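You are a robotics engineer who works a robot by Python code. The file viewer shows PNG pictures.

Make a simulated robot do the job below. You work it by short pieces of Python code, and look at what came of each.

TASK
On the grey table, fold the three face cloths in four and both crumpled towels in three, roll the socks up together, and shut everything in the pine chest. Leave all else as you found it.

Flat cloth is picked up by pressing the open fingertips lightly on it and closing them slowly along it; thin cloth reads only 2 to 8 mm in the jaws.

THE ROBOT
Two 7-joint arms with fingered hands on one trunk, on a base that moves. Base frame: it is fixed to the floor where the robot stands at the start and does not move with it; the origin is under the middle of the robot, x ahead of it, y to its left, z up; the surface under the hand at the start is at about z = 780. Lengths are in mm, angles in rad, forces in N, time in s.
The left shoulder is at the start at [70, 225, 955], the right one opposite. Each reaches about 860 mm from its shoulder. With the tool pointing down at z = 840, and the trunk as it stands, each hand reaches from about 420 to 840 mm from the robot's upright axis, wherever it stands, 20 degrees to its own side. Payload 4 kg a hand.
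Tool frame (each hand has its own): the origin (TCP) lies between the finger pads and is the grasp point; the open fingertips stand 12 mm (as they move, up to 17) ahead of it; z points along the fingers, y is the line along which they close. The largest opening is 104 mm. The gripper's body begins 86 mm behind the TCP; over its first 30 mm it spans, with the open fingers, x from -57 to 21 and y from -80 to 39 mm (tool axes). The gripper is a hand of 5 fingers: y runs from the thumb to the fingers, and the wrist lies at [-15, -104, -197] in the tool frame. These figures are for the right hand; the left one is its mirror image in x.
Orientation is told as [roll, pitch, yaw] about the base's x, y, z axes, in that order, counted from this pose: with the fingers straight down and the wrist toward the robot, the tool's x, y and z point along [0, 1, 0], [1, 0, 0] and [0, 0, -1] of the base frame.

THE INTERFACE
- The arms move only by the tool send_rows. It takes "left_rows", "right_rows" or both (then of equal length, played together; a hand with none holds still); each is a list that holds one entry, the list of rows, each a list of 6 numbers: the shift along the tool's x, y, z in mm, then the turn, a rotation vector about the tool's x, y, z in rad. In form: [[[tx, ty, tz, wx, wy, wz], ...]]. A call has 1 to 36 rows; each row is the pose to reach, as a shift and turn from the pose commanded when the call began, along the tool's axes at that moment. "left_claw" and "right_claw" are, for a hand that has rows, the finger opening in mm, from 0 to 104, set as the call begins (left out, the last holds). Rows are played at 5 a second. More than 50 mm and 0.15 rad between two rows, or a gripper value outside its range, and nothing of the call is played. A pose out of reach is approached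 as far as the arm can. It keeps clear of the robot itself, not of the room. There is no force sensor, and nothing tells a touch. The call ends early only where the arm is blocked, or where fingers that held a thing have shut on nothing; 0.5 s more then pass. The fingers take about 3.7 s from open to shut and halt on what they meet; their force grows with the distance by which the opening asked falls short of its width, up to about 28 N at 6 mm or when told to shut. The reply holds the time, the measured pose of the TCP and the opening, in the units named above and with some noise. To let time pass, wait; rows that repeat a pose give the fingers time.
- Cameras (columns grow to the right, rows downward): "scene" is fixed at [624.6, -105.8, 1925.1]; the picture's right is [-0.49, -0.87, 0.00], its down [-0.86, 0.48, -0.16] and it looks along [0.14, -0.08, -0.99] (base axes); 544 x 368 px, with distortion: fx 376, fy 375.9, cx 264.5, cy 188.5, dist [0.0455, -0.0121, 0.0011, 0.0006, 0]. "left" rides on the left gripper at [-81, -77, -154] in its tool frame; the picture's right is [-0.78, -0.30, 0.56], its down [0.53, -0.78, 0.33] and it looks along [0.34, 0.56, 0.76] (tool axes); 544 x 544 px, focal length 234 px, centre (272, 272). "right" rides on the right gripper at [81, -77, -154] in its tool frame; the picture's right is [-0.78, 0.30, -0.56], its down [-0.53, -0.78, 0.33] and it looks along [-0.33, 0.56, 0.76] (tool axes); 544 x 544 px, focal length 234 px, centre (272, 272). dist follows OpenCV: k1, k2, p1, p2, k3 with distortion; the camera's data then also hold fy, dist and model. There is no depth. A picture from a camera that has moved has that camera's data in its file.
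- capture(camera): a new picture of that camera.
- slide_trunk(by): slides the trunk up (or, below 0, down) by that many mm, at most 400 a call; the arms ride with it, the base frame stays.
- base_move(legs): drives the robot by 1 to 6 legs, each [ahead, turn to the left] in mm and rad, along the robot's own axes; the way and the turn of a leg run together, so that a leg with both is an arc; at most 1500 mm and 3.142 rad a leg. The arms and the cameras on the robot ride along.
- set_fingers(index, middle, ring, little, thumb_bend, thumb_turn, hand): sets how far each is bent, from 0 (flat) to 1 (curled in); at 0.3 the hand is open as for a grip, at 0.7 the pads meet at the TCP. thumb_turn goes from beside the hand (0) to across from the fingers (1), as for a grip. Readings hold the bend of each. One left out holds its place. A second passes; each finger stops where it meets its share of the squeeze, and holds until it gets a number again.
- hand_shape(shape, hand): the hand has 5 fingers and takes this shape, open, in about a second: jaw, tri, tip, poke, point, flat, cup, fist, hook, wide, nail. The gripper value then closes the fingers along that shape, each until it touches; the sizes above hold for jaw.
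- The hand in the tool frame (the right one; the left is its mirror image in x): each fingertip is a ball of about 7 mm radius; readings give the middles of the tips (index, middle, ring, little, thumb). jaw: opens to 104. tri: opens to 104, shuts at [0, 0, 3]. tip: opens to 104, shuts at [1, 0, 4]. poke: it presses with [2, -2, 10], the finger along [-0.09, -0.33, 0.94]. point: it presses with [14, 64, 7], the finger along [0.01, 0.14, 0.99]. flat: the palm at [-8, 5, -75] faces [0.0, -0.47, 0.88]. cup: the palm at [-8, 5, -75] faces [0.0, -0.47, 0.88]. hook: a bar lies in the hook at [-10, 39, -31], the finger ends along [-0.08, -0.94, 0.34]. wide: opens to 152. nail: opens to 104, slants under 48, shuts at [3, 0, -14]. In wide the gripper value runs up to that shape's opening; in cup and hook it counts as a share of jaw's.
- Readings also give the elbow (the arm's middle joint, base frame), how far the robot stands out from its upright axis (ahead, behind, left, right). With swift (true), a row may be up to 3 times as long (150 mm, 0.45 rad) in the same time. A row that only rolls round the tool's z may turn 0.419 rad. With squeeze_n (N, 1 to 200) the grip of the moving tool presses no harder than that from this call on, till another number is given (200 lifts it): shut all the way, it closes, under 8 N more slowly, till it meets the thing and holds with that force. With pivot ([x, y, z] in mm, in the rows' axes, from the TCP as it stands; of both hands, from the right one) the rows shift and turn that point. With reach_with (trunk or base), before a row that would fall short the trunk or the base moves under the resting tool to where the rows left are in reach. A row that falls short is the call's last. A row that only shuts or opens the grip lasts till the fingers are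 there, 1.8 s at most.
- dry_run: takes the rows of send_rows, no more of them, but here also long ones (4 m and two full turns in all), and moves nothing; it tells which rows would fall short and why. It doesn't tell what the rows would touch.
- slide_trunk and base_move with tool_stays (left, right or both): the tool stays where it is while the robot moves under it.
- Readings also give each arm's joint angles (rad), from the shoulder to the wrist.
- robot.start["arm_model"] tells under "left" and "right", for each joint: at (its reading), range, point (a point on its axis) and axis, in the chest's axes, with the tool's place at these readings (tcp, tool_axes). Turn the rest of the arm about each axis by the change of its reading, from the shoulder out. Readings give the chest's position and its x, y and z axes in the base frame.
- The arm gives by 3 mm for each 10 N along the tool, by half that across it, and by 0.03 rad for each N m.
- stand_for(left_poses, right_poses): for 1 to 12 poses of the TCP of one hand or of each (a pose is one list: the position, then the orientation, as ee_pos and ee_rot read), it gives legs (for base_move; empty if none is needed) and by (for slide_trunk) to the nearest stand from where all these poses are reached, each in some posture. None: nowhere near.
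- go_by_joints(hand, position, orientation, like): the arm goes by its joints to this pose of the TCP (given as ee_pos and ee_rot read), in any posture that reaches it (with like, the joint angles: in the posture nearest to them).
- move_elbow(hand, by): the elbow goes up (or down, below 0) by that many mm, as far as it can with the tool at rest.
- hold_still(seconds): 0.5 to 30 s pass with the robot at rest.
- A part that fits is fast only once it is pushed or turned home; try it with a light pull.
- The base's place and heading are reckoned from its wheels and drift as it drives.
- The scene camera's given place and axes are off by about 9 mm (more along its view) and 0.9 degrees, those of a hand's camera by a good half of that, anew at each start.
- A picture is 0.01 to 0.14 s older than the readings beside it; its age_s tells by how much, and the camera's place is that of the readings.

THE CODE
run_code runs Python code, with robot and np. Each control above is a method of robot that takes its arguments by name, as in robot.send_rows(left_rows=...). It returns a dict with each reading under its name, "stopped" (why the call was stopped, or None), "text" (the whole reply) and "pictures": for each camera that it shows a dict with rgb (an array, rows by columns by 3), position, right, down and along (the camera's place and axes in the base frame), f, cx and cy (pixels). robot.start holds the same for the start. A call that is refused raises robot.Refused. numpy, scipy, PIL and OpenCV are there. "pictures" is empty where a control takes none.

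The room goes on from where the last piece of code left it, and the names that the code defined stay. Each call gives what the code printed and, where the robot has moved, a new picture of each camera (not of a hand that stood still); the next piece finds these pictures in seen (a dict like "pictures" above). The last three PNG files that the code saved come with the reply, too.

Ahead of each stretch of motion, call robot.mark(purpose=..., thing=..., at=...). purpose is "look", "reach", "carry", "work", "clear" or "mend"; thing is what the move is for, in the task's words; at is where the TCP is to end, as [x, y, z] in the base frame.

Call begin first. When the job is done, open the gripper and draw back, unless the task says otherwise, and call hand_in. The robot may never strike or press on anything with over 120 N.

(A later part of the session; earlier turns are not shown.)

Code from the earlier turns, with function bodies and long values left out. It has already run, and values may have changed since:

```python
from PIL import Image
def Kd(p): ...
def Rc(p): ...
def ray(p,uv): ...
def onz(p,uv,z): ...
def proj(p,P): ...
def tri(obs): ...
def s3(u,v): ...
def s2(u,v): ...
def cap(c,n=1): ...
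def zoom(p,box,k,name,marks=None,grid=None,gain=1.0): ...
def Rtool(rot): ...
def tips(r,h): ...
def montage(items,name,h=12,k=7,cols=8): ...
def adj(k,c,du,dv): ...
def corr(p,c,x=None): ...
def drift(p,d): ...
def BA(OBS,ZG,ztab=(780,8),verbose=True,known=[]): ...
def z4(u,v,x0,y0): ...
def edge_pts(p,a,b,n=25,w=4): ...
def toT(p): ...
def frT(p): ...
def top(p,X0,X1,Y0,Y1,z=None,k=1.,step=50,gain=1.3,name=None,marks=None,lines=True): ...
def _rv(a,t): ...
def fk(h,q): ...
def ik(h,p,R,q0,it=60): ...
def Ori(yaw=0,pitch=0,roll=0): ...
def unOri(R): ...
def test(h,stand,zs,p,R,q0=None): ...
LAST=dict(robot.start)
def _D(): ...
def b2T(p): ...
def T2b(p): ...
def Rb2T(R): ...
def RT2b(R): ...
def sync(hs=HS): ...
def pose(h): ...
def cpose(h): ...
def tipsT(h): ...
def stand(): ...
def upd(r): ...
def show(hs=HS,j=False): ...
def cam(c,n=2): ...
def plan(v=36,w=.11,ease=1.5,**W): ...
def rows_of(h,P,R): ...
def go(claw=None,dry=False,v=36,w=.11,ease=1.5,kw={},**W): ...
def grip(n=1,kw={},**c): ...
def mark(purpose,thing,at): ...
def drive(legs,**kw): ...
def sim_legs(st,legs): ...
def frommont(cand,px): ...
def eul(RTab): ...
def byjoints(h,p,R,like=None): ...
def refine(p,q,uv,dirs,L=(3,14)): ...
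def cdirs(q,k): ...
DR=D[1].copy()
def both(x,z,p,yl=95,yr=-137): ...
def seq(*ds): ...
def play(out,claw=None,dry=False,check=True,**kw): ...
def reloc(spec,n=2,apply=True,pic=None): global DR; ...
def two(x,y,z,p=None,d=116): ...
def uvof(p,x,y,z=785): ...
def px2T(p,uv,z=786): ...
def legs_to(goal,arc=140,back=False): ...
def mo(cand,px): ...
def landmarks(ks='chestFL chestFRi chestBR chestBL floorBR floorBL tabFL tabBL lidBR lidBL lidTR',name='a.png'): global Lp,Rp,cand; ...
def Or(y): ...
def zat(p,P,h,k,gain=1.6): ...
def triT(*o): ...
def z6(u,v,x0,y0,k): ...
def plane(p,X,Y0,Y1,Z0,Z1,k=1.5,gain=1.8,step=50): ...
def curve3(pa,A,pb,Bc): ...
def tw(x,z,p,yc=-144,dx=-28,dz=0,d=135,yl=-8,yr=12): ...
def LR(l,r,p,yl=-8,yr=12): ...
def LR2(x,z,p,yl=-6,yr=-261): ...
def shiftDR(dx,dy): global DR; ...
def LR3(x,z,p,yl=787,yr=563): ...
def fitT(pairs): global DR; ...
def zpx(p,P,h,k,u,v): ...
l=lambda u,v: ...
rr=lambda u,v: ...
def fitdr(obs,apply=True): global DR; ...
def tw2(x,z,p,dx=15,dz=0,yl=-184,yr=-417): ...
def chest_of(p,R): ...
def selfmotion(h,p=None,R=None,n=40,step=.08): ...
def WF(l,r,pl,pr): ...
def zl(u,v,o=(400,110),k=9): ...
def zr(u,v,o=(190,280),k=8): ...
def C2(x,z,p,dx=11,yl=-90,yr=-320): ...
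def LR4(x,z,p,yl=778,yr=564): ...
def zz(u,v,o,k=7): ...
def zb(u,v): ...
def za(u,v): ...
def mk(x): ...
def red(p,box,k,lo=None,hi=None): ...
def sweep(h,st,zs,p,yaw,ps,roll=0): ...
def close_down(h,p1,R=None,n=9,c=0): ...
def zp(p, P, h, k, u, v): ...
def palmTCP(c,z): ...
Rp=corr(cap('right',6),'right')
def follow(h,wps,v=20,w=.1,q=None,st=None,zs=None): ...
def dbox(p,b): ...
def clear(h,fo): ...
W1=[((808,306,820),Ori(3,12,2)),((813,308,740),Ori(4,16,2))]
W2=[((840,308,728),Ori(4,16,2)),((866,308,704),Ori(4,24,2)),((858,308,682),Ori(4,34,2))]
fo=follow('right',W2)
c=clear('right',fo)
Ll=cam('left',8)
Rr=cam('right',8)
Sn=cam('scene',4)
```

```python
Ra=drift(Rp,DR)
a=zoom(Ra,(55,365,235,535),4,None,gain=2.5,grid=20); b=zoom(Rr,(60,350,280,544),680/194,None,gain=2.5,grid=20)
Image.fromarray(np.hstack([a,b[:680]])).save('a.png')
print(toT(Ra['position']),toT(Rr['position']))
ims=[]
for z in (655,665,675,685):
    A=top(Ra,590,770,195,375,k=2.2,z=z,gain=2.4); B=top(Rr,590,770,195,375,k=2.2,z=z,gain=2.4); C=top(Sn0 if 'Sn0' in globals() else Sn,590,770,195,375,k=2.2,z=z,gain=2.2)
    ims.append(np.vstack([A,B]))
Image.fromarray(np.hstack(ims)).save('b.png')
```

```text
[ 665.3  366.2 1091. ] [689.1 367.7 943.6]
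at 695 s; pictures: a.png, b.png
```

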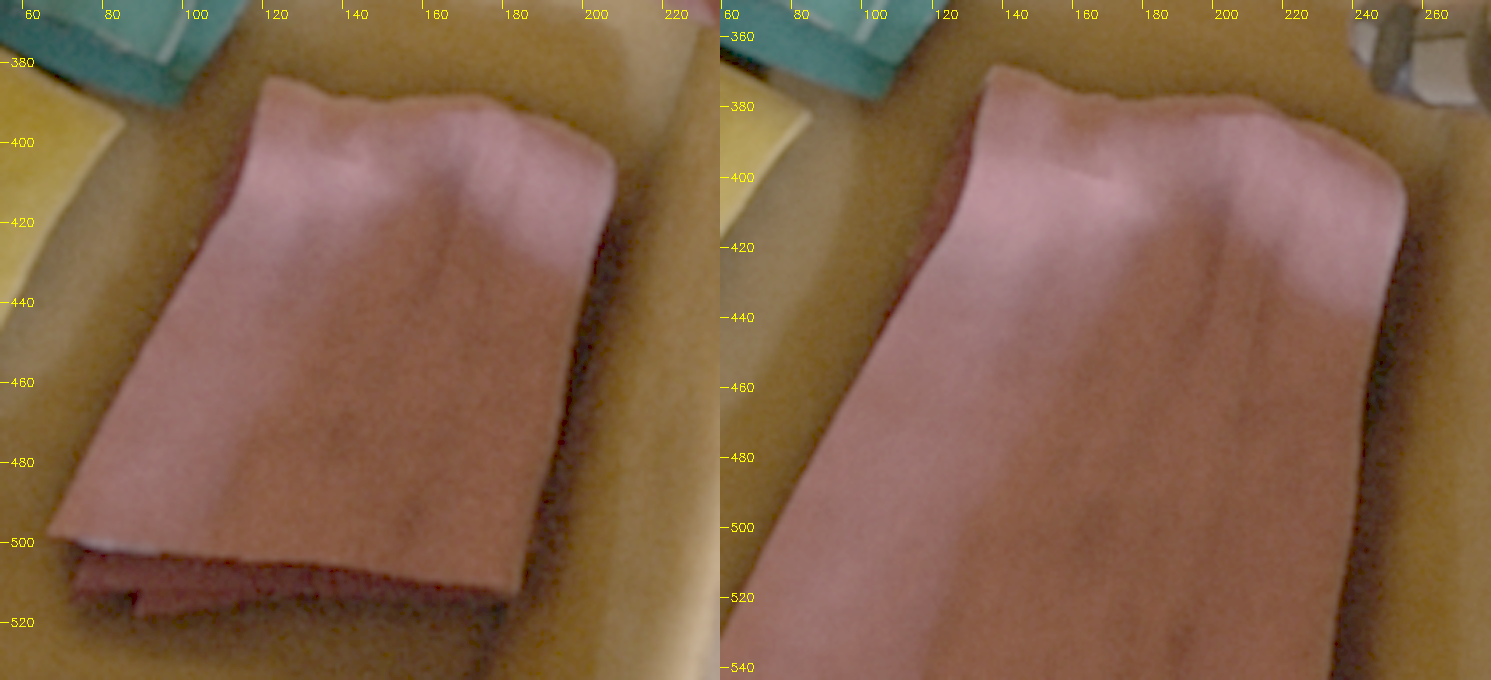

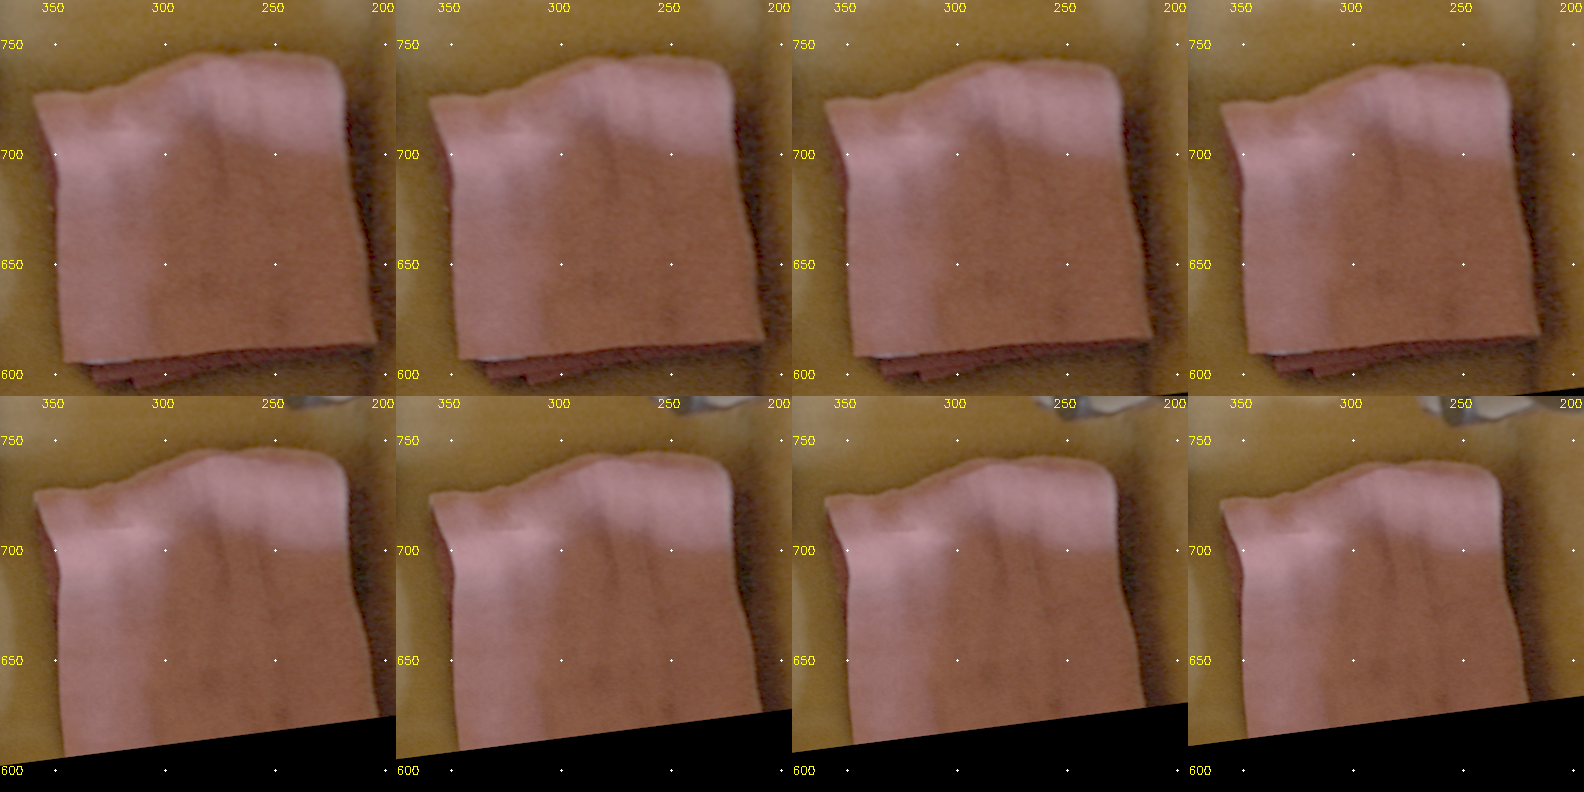

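```python
mark('work','pink face cloth',(710,334,656))
go(v=22,ease=1.5,claw=dict(right=14),right=[((722,330,735),Ori(4,0,3)),((710,334,695),Ori(6,0,3)),((710,334,657),Ori(6,0,3))]); show(['right'])
mark('work','pink face cloth',(724,264,656))
go(v=18,ease=1.5,right=[((712,330,692),None),((722,272,696),Ori(6,0,-4)),((724,264,657),Ori(6,0,-4))]); show(['right'])
mark('clear','pink face cloth',(740,300,850))
go(v=26,ease=1.5,claw=dict(right=40),right=[((724,268,700),None),((735,295,800),Ori(3,2,2)),((745,300,860),Ori(0,4,3))])
Rr=cam('right',8); Sn=cam('scene',4)
Image.fromarray(top(Rr,560,930,180,420,k=2.4,z=660,gain=2.2)).save('b.png')
```

```text
R t 697.3 p [710.  334.  658.1] ypr [5.9 0.1 3. ] dev [-0.  -0.   1.1] open 12.9 bend [0.65, 0.65, 0.64, 0.65, 0.65, 1.0]
R t 699.3 p [724.1 264.1 658.8] ypr [ 5.9 -0.  -4. ] dev [0.1 0.1 1.8] open 12.9 bend [0.65, 0.64, 0.64, 0.65, 0.65, 1.0]
at 702 s; pictures: scene, right, b.png
```

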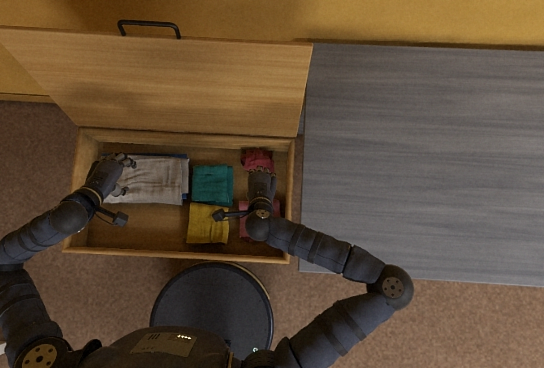

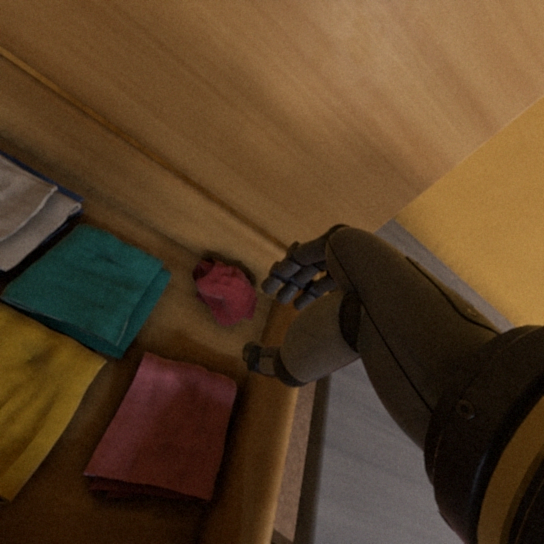

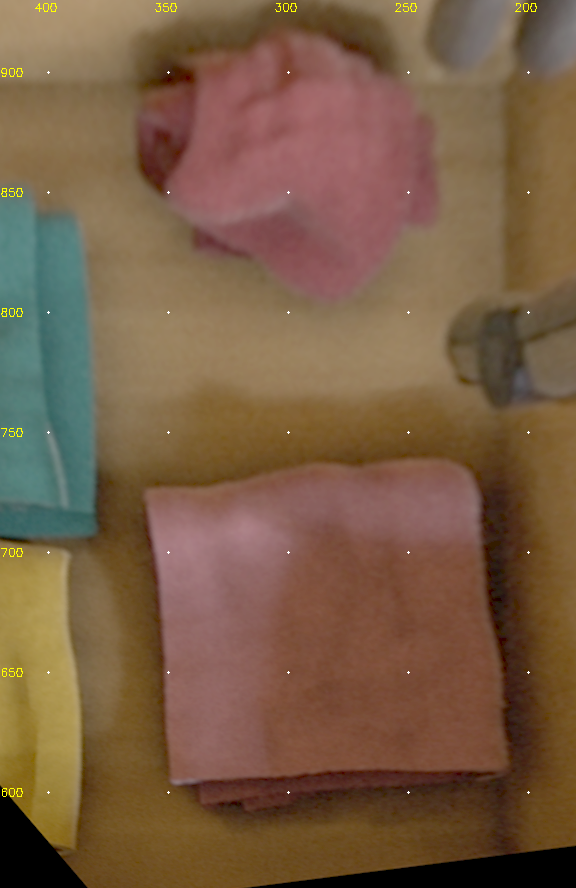

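```python
mark('reach','pine chest',(860,540,1200))
W1=dict(right=[((715,220,915),None),((690,90,935),None),((680,10,935),Ori(25,12,3))],left=[((780,610,1030),None),((820,570,1130),None),((860,545,1205),Ori(-4,52,0))])
if go(dry=True,v=32,**W1): go(v=32,ease=2,**W1)
show(j=True)
Ll=cam('left',8); Rr=cam('right',6); Sn=cam('scene',6)
Image.fromarray(np.hstack([zat(Ll,(1035,530,1200),110,3,1.8),zat(Rr,(1035,530,1200),55,6,1.8)])).save('a.png')
zoom(Sn,(105,8,195,52),12,'b.png',gain=1.5,grid=10)
```

```text
dry 12 rows: every row is in reach
L t 704.8 p [ 859.8  544.  1205.6] ypr [-4.5 52.1  0.6] dev [-0.2 -1.   0.6] open 50.3 bend [0.51, 0.51, 0.51, 0.51, 0.5, 1.0] q [1.396, 0.412, -0.827, 1.953, 0.187, -1.496, 0.88]
R t 704.8 p [680.    9.1 935. ] ypr [24.9 12.2  3.1] dev [ 0.  -0.9  0. ] open 41.1 bend [0.55, 0.55, 0.54, 0.54, 0.54, 1.0] q [1.955, 1.77, -1.834, 1.854, 1.925, -0.922, -0.456]
at 705 s; pictures: scene, right, left, a.png, b.png
```

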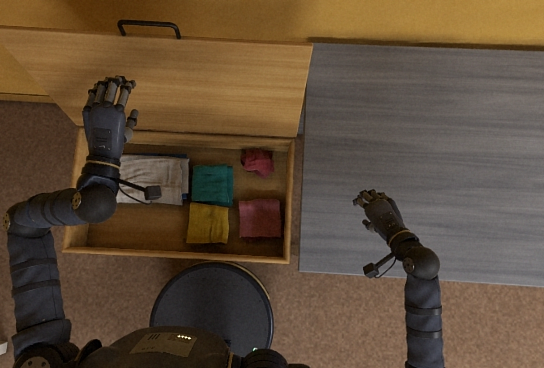

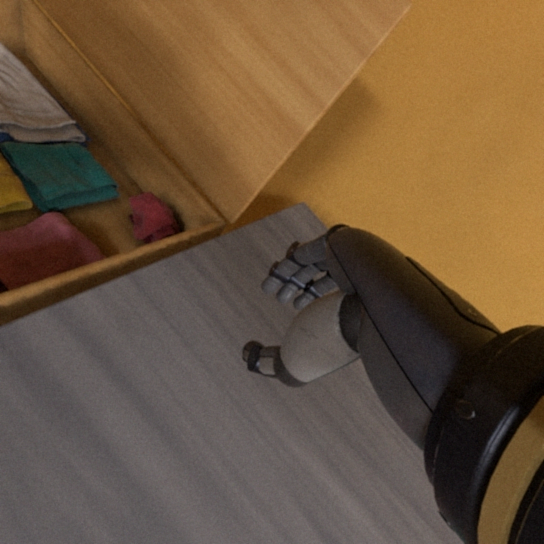

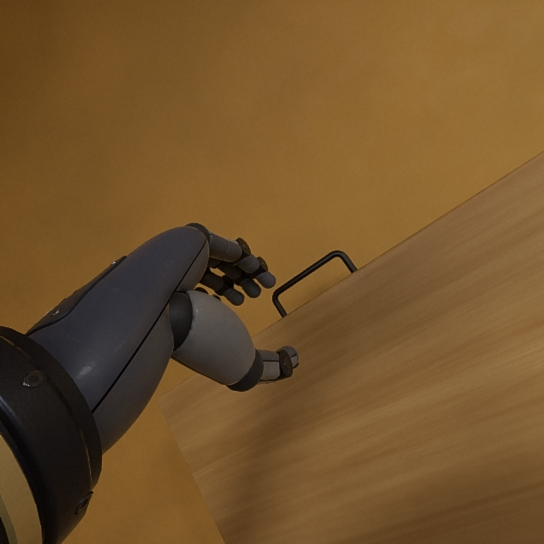

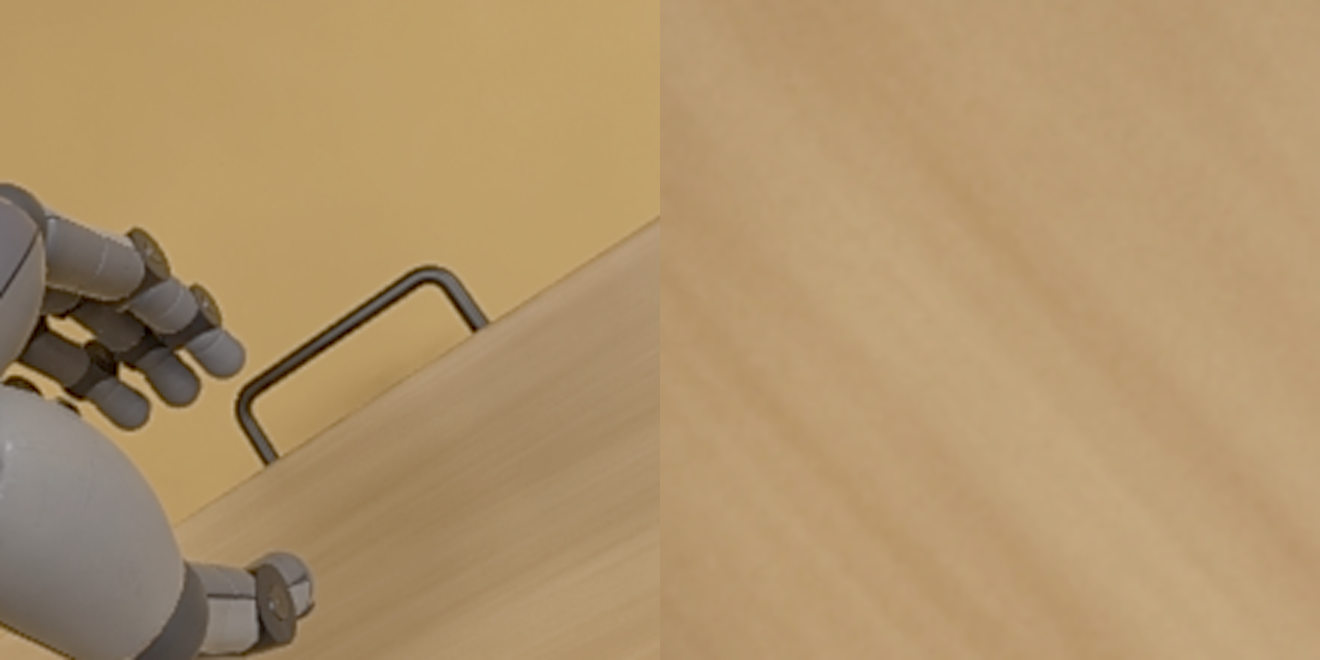

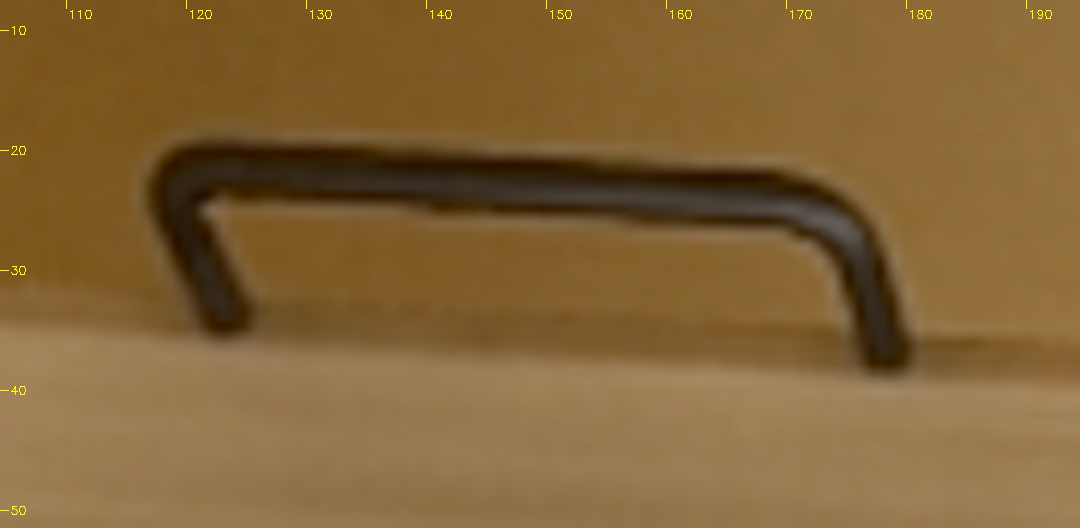

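```python
def zs_(u,v): return zz(u,v,(105,8),12)
def zl_(u,v): return zp(Ll,(1035,530,1200),110,3,u,v)
for n,a,b in (('left corner',(236,400),(160,168)),('right corner',(432,266),(858,205)),('left base',(272,461),(227,318)),('right base',(481,326),(885,354))):
    print(n,triT((Ll,zl_(*a)),(Sn,zs_(*b))))
print(toT(Ll['position']))
Image.fromarray(np.hstack([zoom(Rr,(190,180,270,260),8,None,gain=2,grid=10),zoom(Sn,(275,115,315,155),16,None,gain=1.5,grid=10)])).save('a.png')
Image.fromarray(np.hstack([zoom(Rr,(0,80,270,350),3,None,gain=2.2)])).save('b.png')
print(px2T(Ll,(160,405),1163),px2T(Ll,(540,154),1163))
```

```text
left corner (array([1028. ,  590.3, 1199.8]), [0.2, 0.2])
right corner (array([1029.3,  471.5, 1199.5]), [1.4, 1.0])
left base (array([1021. ,  591.2, 1165. ]), [0.2, 0.1])
right base (array([1020.7,  471.5, 1165.8]), [0.3, 0.2])
[ 688.1  476.4 1237. ]
[ 965.4  819.9 1163. ] [1021.9  236.9 1163. ]
at 705 s; pictures: a.png, b.png
```

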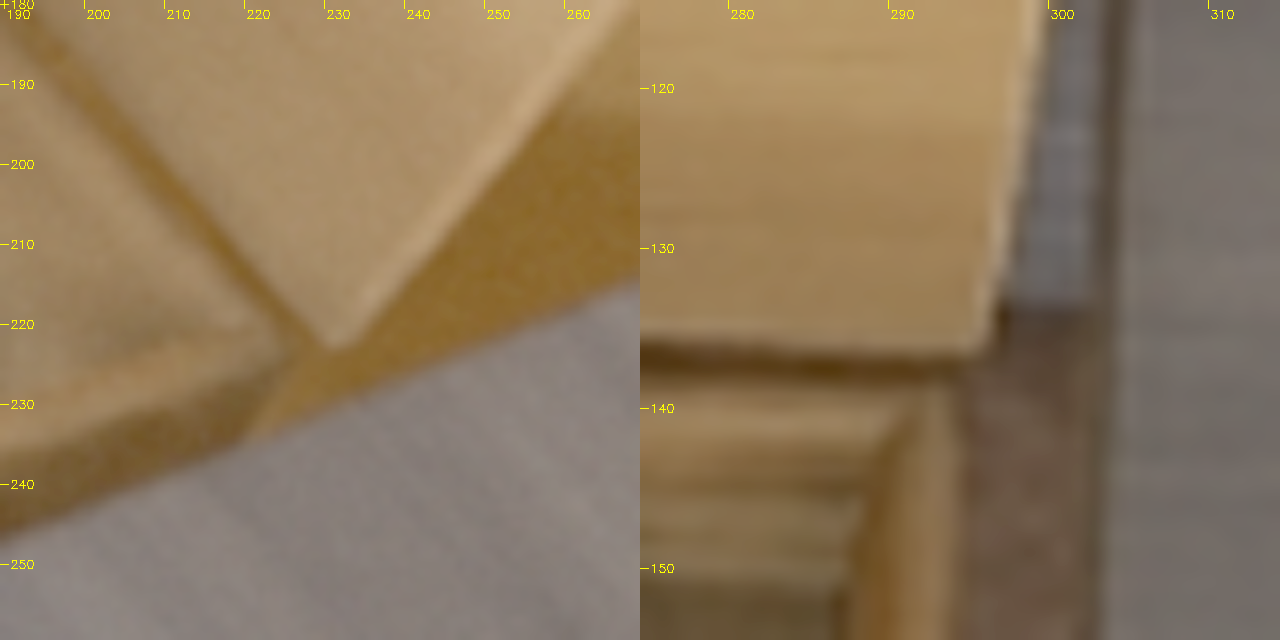

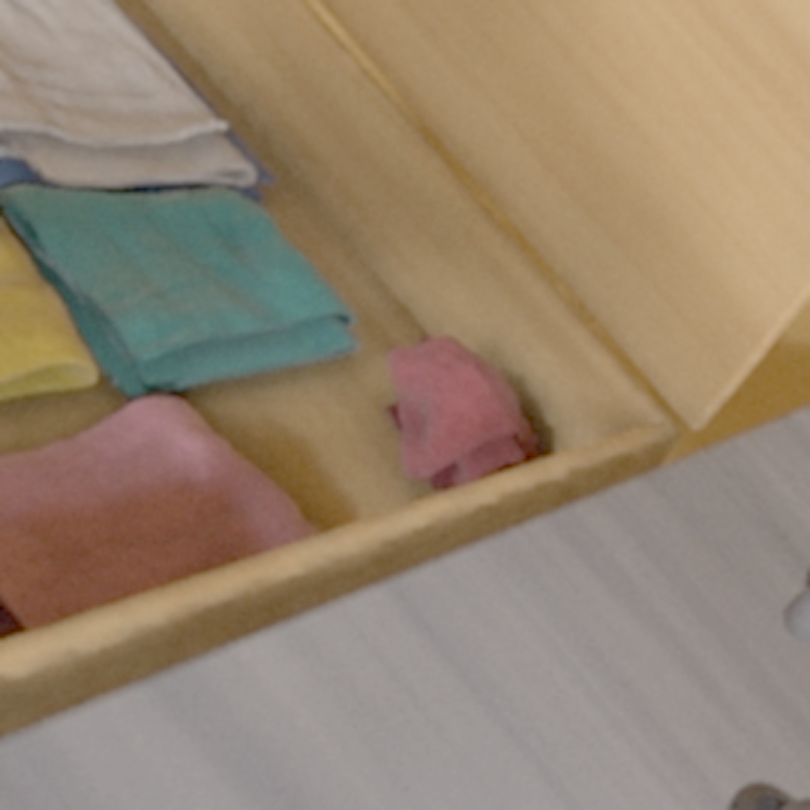

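```python
BAR=np.array([1028.5,528,1198.]); HG=np.array([928,528,761.]); RB=np.hypot(*(BAR-HG)[[0,2]])
O=Ori(0,35,0); ty,tz=O[:,1],O[:,2]; print(RB,ty,tz)
pg=BAR+12*tz+5*ty
mark('reach','pine chest',pg)
W1=dict(left=[((945,533,1245),Ori(-2,42,0)),(pg-52*tz,O)])
if go(dry=True,v=26,**W1): go(v=26,ease=2,claw=dict(left=30),**W1)
show(['left'],j=True)
L2=cam('left',8); Image.fromarray(zoom(L2,(200,220,440,420),4,None,gain=1.9,marks=[proj(L2,frT(BAR+[0,d,0])) for d in (-57,0,62)])).save('a.png')
```

```text
448.40745979521796 [0.8 0.  0.6] [ 0.6  0.  -0.8]
dry 8 rows: every row is in reach
L t 707.2 p [1009.7  526.8 1233.6] ypr [-0.1 35.2  0.1] dev [ 0.1 -1.2 -0. ] open 28.6 bend [0.58, 0.58, 0.58, 0.58, 0.59, 1.0] q [1.696, 0.084, -0.819, 0.976, 0.377, -1.26, 0.632]
at 707 s; pictures: scene, left, a.png
```

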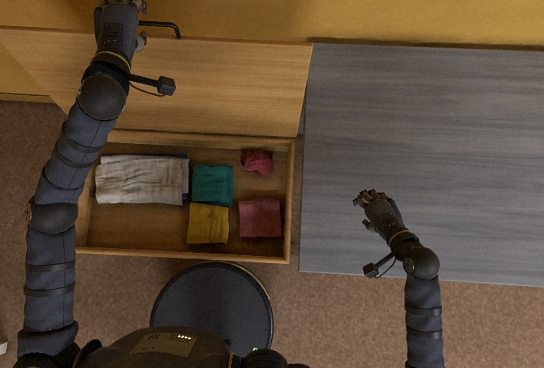

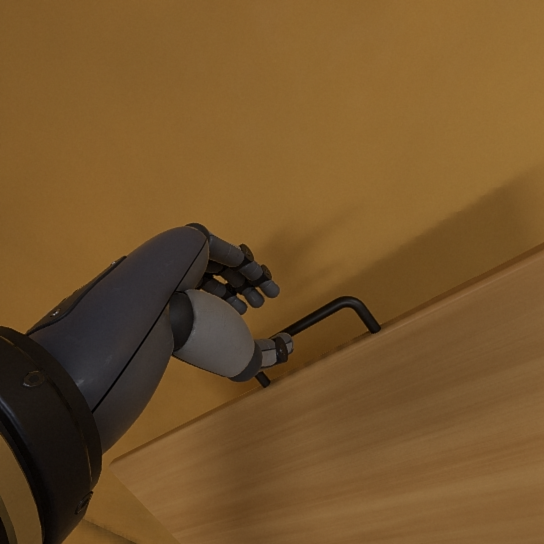

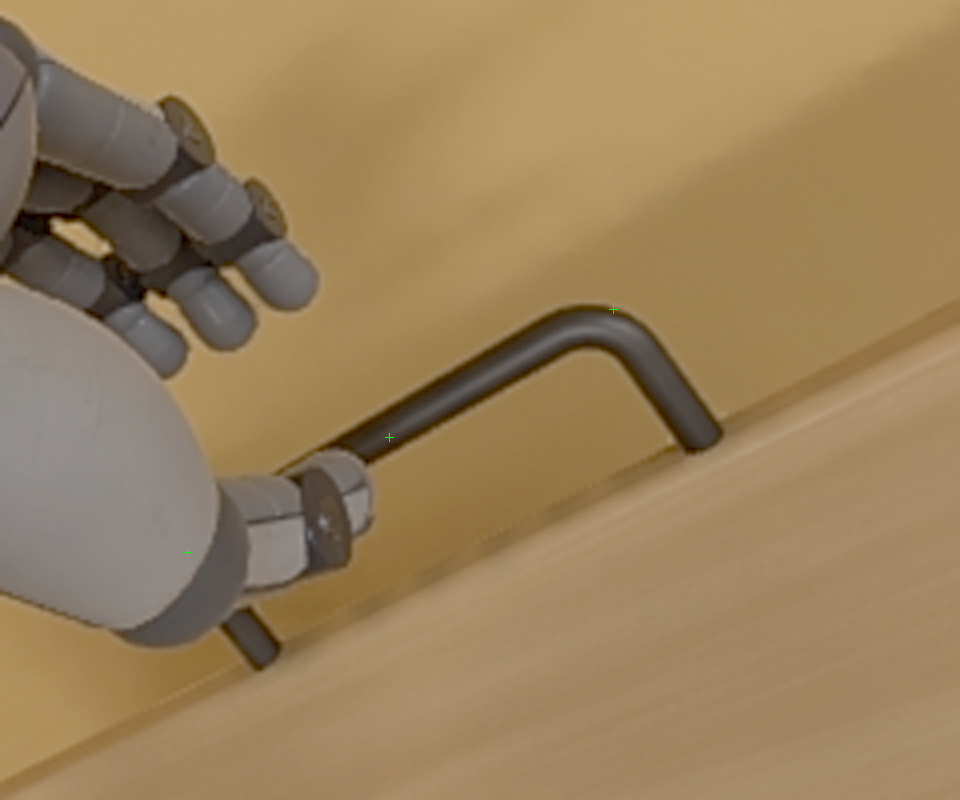

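```python
import inspect
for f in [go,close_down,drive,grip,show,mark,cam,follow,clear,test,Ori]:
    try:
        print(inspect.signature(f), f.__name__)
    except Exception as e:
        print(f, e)
show(['left','right'],j=True)
print(pg,O,ty,tz,BAR,HG,RB)
from PIL import Image
p=robot.capture(camera='scene')['pictures']['scene']
Image.fromarray(p['rgb']).resize((1088,736),Image.LANCZOS).save('s.png')
p2=robot.capture(camera='left')['pictures']['left']
Image.fromarray(p2['rgb']).resize((1088,1088),Image.LANCZOS).save('l.png')
```

```text
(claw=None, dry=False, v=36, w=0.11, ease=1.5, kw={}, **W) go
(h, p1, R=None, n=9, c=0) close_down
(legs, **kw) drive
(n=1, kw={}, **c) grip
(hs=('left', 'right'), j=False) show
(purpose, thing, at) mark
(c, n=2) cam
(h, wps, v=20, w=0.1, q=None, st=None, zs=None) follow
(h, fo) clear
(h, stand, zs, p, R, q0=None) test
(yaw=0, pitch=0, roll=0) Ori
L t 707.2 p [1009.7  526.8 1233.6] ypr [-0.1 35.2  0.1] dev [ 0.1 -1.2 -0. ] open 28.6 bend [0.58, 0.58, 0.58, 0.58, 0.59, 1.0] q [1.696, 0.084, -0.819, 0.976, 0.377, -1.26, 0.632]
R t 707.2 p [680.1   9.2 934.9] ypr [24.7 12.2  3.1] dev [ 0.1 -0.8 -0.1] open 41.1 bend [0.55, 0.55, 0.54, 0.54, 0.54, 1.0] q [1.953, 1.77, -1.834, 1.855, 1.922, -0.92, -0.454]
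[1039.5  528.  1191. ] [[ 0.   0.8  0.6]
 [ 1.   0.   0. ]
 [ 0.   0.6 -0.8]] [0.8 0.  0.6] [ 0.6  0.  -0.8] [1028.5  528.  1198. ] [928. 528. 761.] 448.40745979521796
at 707 s; pictures: s.png, l.png
```

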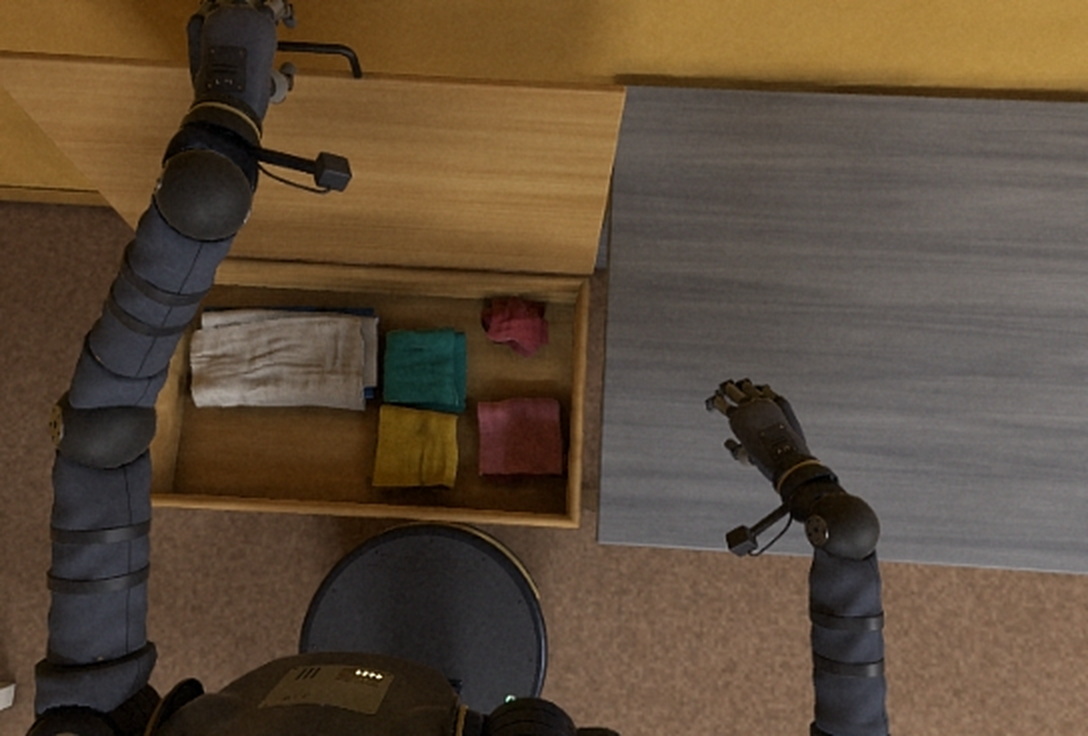

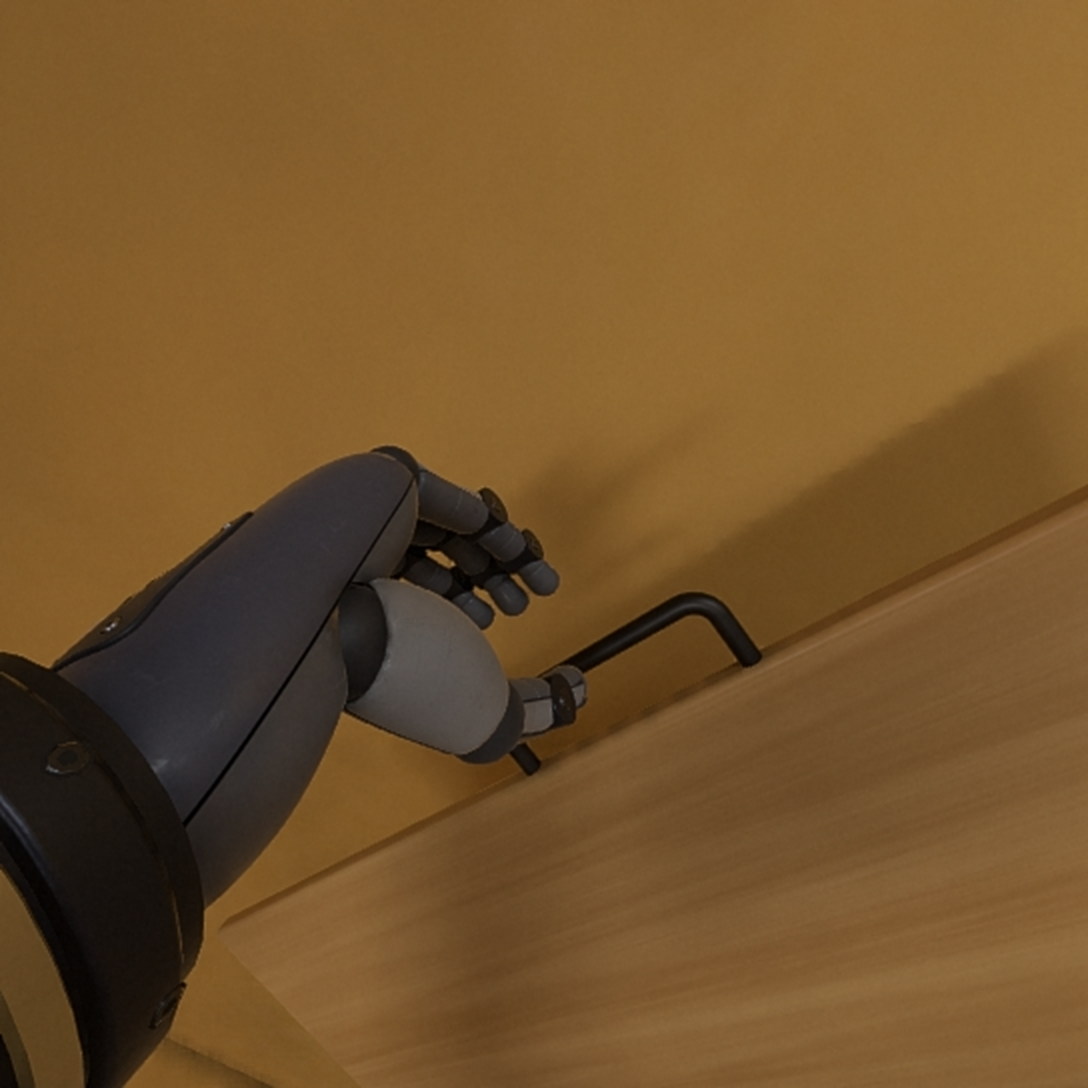

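```python
mark('reach','pine chest',pg)
r=go(left=[(pg,O)],v=20)
show(['left'])
print(np.round(tipsT('left'),1))
p2=robot.capture(camera='left')['pictures']['left']
im=Image.fromarray(p2['rgb']).resize((1632,1632),Image.LANCZOS).crop((500,550,1300,1250))
im.save('l.png')
```

```text
L t 708.6 p [1039.4  527.1 1191. ] ypr [-0.1 35.2  0.1] dev [-0.1 -0.9 -0. ] open 28.6 bend [0.58, 0.58, 0.58, 0.58, 0.59, 1.0]
[[1059.9  520.8 1200.3]
 [1059.9  538.3 1200.1]
 [1057.5  555.  1203.8]
 [1052.9  568.8 1215.8]
 [1022.4  527.3 1175. ]]
at 709 s; pictures: scene, left, l.png
```

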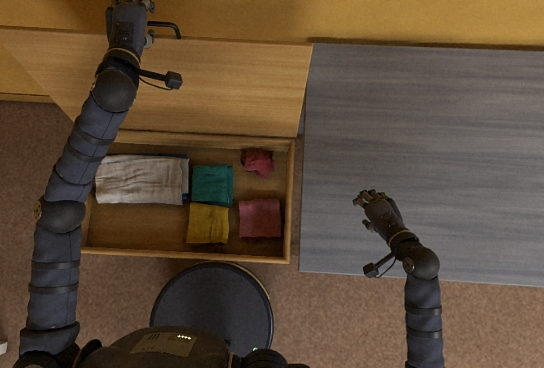

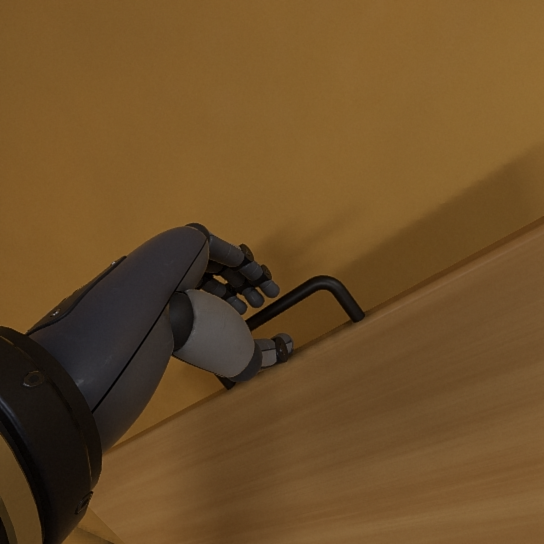

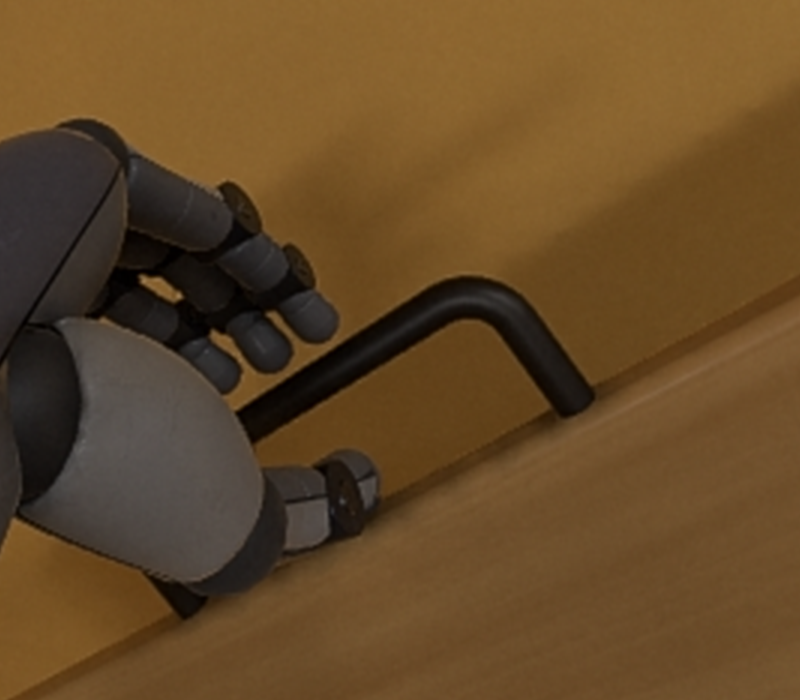

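```python
p1=BAR+13*tz-np.array([0,0,3.])
mark('reach','pine chest',p1)
r=close_down('left',p1,n=6,c=0)
show(['left'])
print(np.round(tipsT('left'),1))
p2=robot.capture(camera='left')['pictures']['left']
im=Image.fromarray(p2['rgb']).resize((1632,1632),Image.LANCZOS).crop((500,550,1300,1250))
im.save('l.png')
```

```text
L t 711.2 p [1037.8  526.9 1183.9] ypr [-0.6 35.2  0.4] dev [ 1.9 -1.1 -0.5] open 0.0 bend [0.71, 0.72, 0.71, 0.69, 0.7, 1.0]
[[1042.   521.6 1182.9]
 [1039.3  537.7 1182.8]
 [1038.7  555.  1183.7]
 [1038.8  570.9 1198.5]
 [1036.5  528.  1182.2]]
at 711 s; pictures: scene, left, l.png
```

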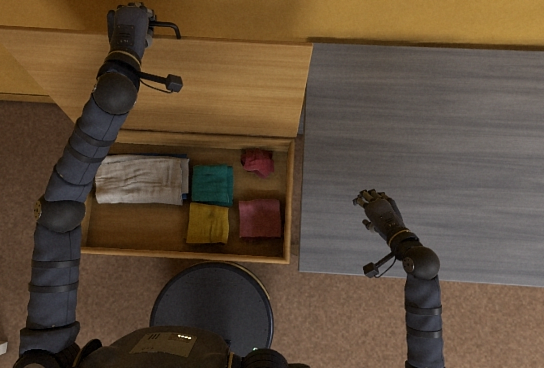

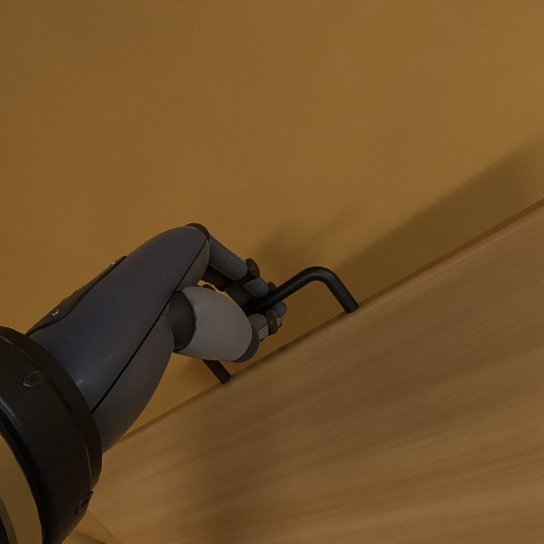

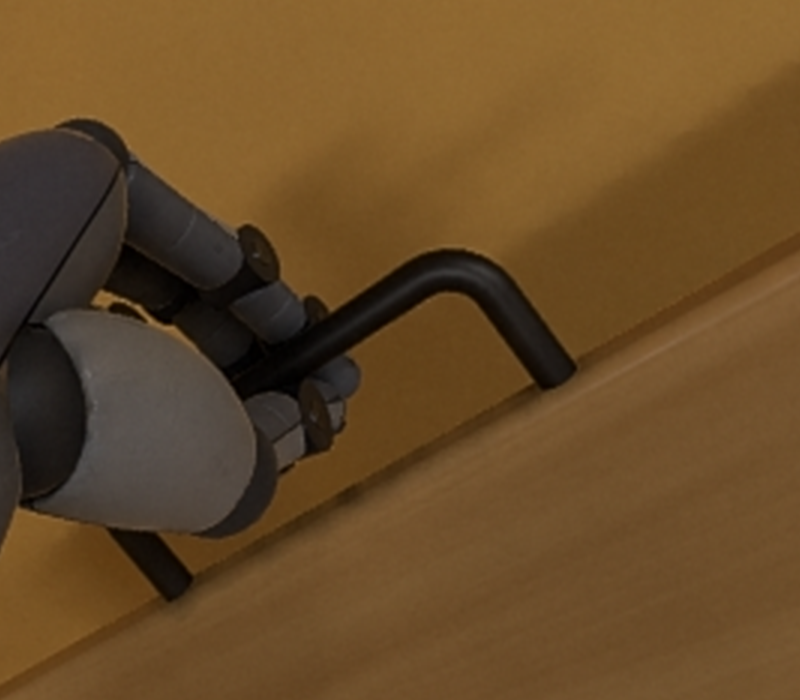

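```python
print({k:v for k,v in r.items() if k not in('pictures','text')} if isinstance(r,dict) else r)
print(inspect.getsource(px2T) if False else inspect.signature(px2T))
p=seen['scene']
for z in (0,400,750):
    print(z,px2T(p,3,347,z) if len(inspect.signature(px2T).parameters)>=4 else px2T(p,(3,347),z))
print(stand(), frT([0,0,0]))
for k in ('scene','left','right'):
    Image.fromarray(robot.start['pictures'][k]['rgb']).save(f'st_{k}.png')
```

```text
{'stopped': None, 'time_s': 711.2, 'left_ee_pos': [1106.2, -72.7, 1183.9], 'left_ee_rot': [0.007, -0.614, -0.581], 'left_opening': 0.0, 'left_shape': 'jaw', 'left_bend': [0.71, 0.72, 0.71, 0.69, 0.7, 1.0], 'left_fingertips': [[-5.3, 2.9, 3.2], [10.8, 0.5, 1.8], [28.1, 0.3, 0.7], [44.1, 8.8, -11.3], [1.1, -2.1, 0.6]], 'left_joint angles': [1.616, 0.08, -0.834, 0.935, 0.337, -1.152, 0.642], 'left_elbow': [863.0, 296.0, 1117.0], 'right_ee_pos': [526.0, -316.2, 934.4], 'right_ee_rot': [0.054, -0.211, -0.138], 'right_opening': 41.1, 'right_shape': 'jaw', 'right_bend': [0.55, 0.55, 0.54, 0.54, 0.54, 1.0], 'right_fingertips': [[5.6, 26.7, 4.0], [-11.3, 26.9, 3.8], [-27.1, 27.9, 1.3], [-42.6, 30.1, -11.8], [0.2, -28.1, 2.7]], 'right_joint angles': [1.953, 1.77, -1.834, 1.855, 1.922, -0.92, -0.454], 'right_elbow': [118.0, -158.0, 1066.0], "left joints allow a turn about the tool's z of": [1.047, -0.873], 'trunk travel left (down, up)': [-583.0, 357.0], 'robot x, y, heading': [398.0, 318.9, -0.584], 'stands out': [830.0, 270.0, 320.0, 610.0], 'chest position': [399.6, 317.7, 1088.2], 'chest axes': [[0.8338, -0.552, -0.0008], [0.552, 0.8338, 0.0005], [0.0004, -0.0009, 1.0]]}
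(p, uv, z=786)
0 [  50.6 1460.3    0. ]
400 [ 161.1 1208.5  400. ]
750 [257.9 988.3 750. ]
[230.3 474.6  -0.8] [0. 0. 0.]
at 711 s; pictures: st_scene.png, st_left.png, st_right.png
```

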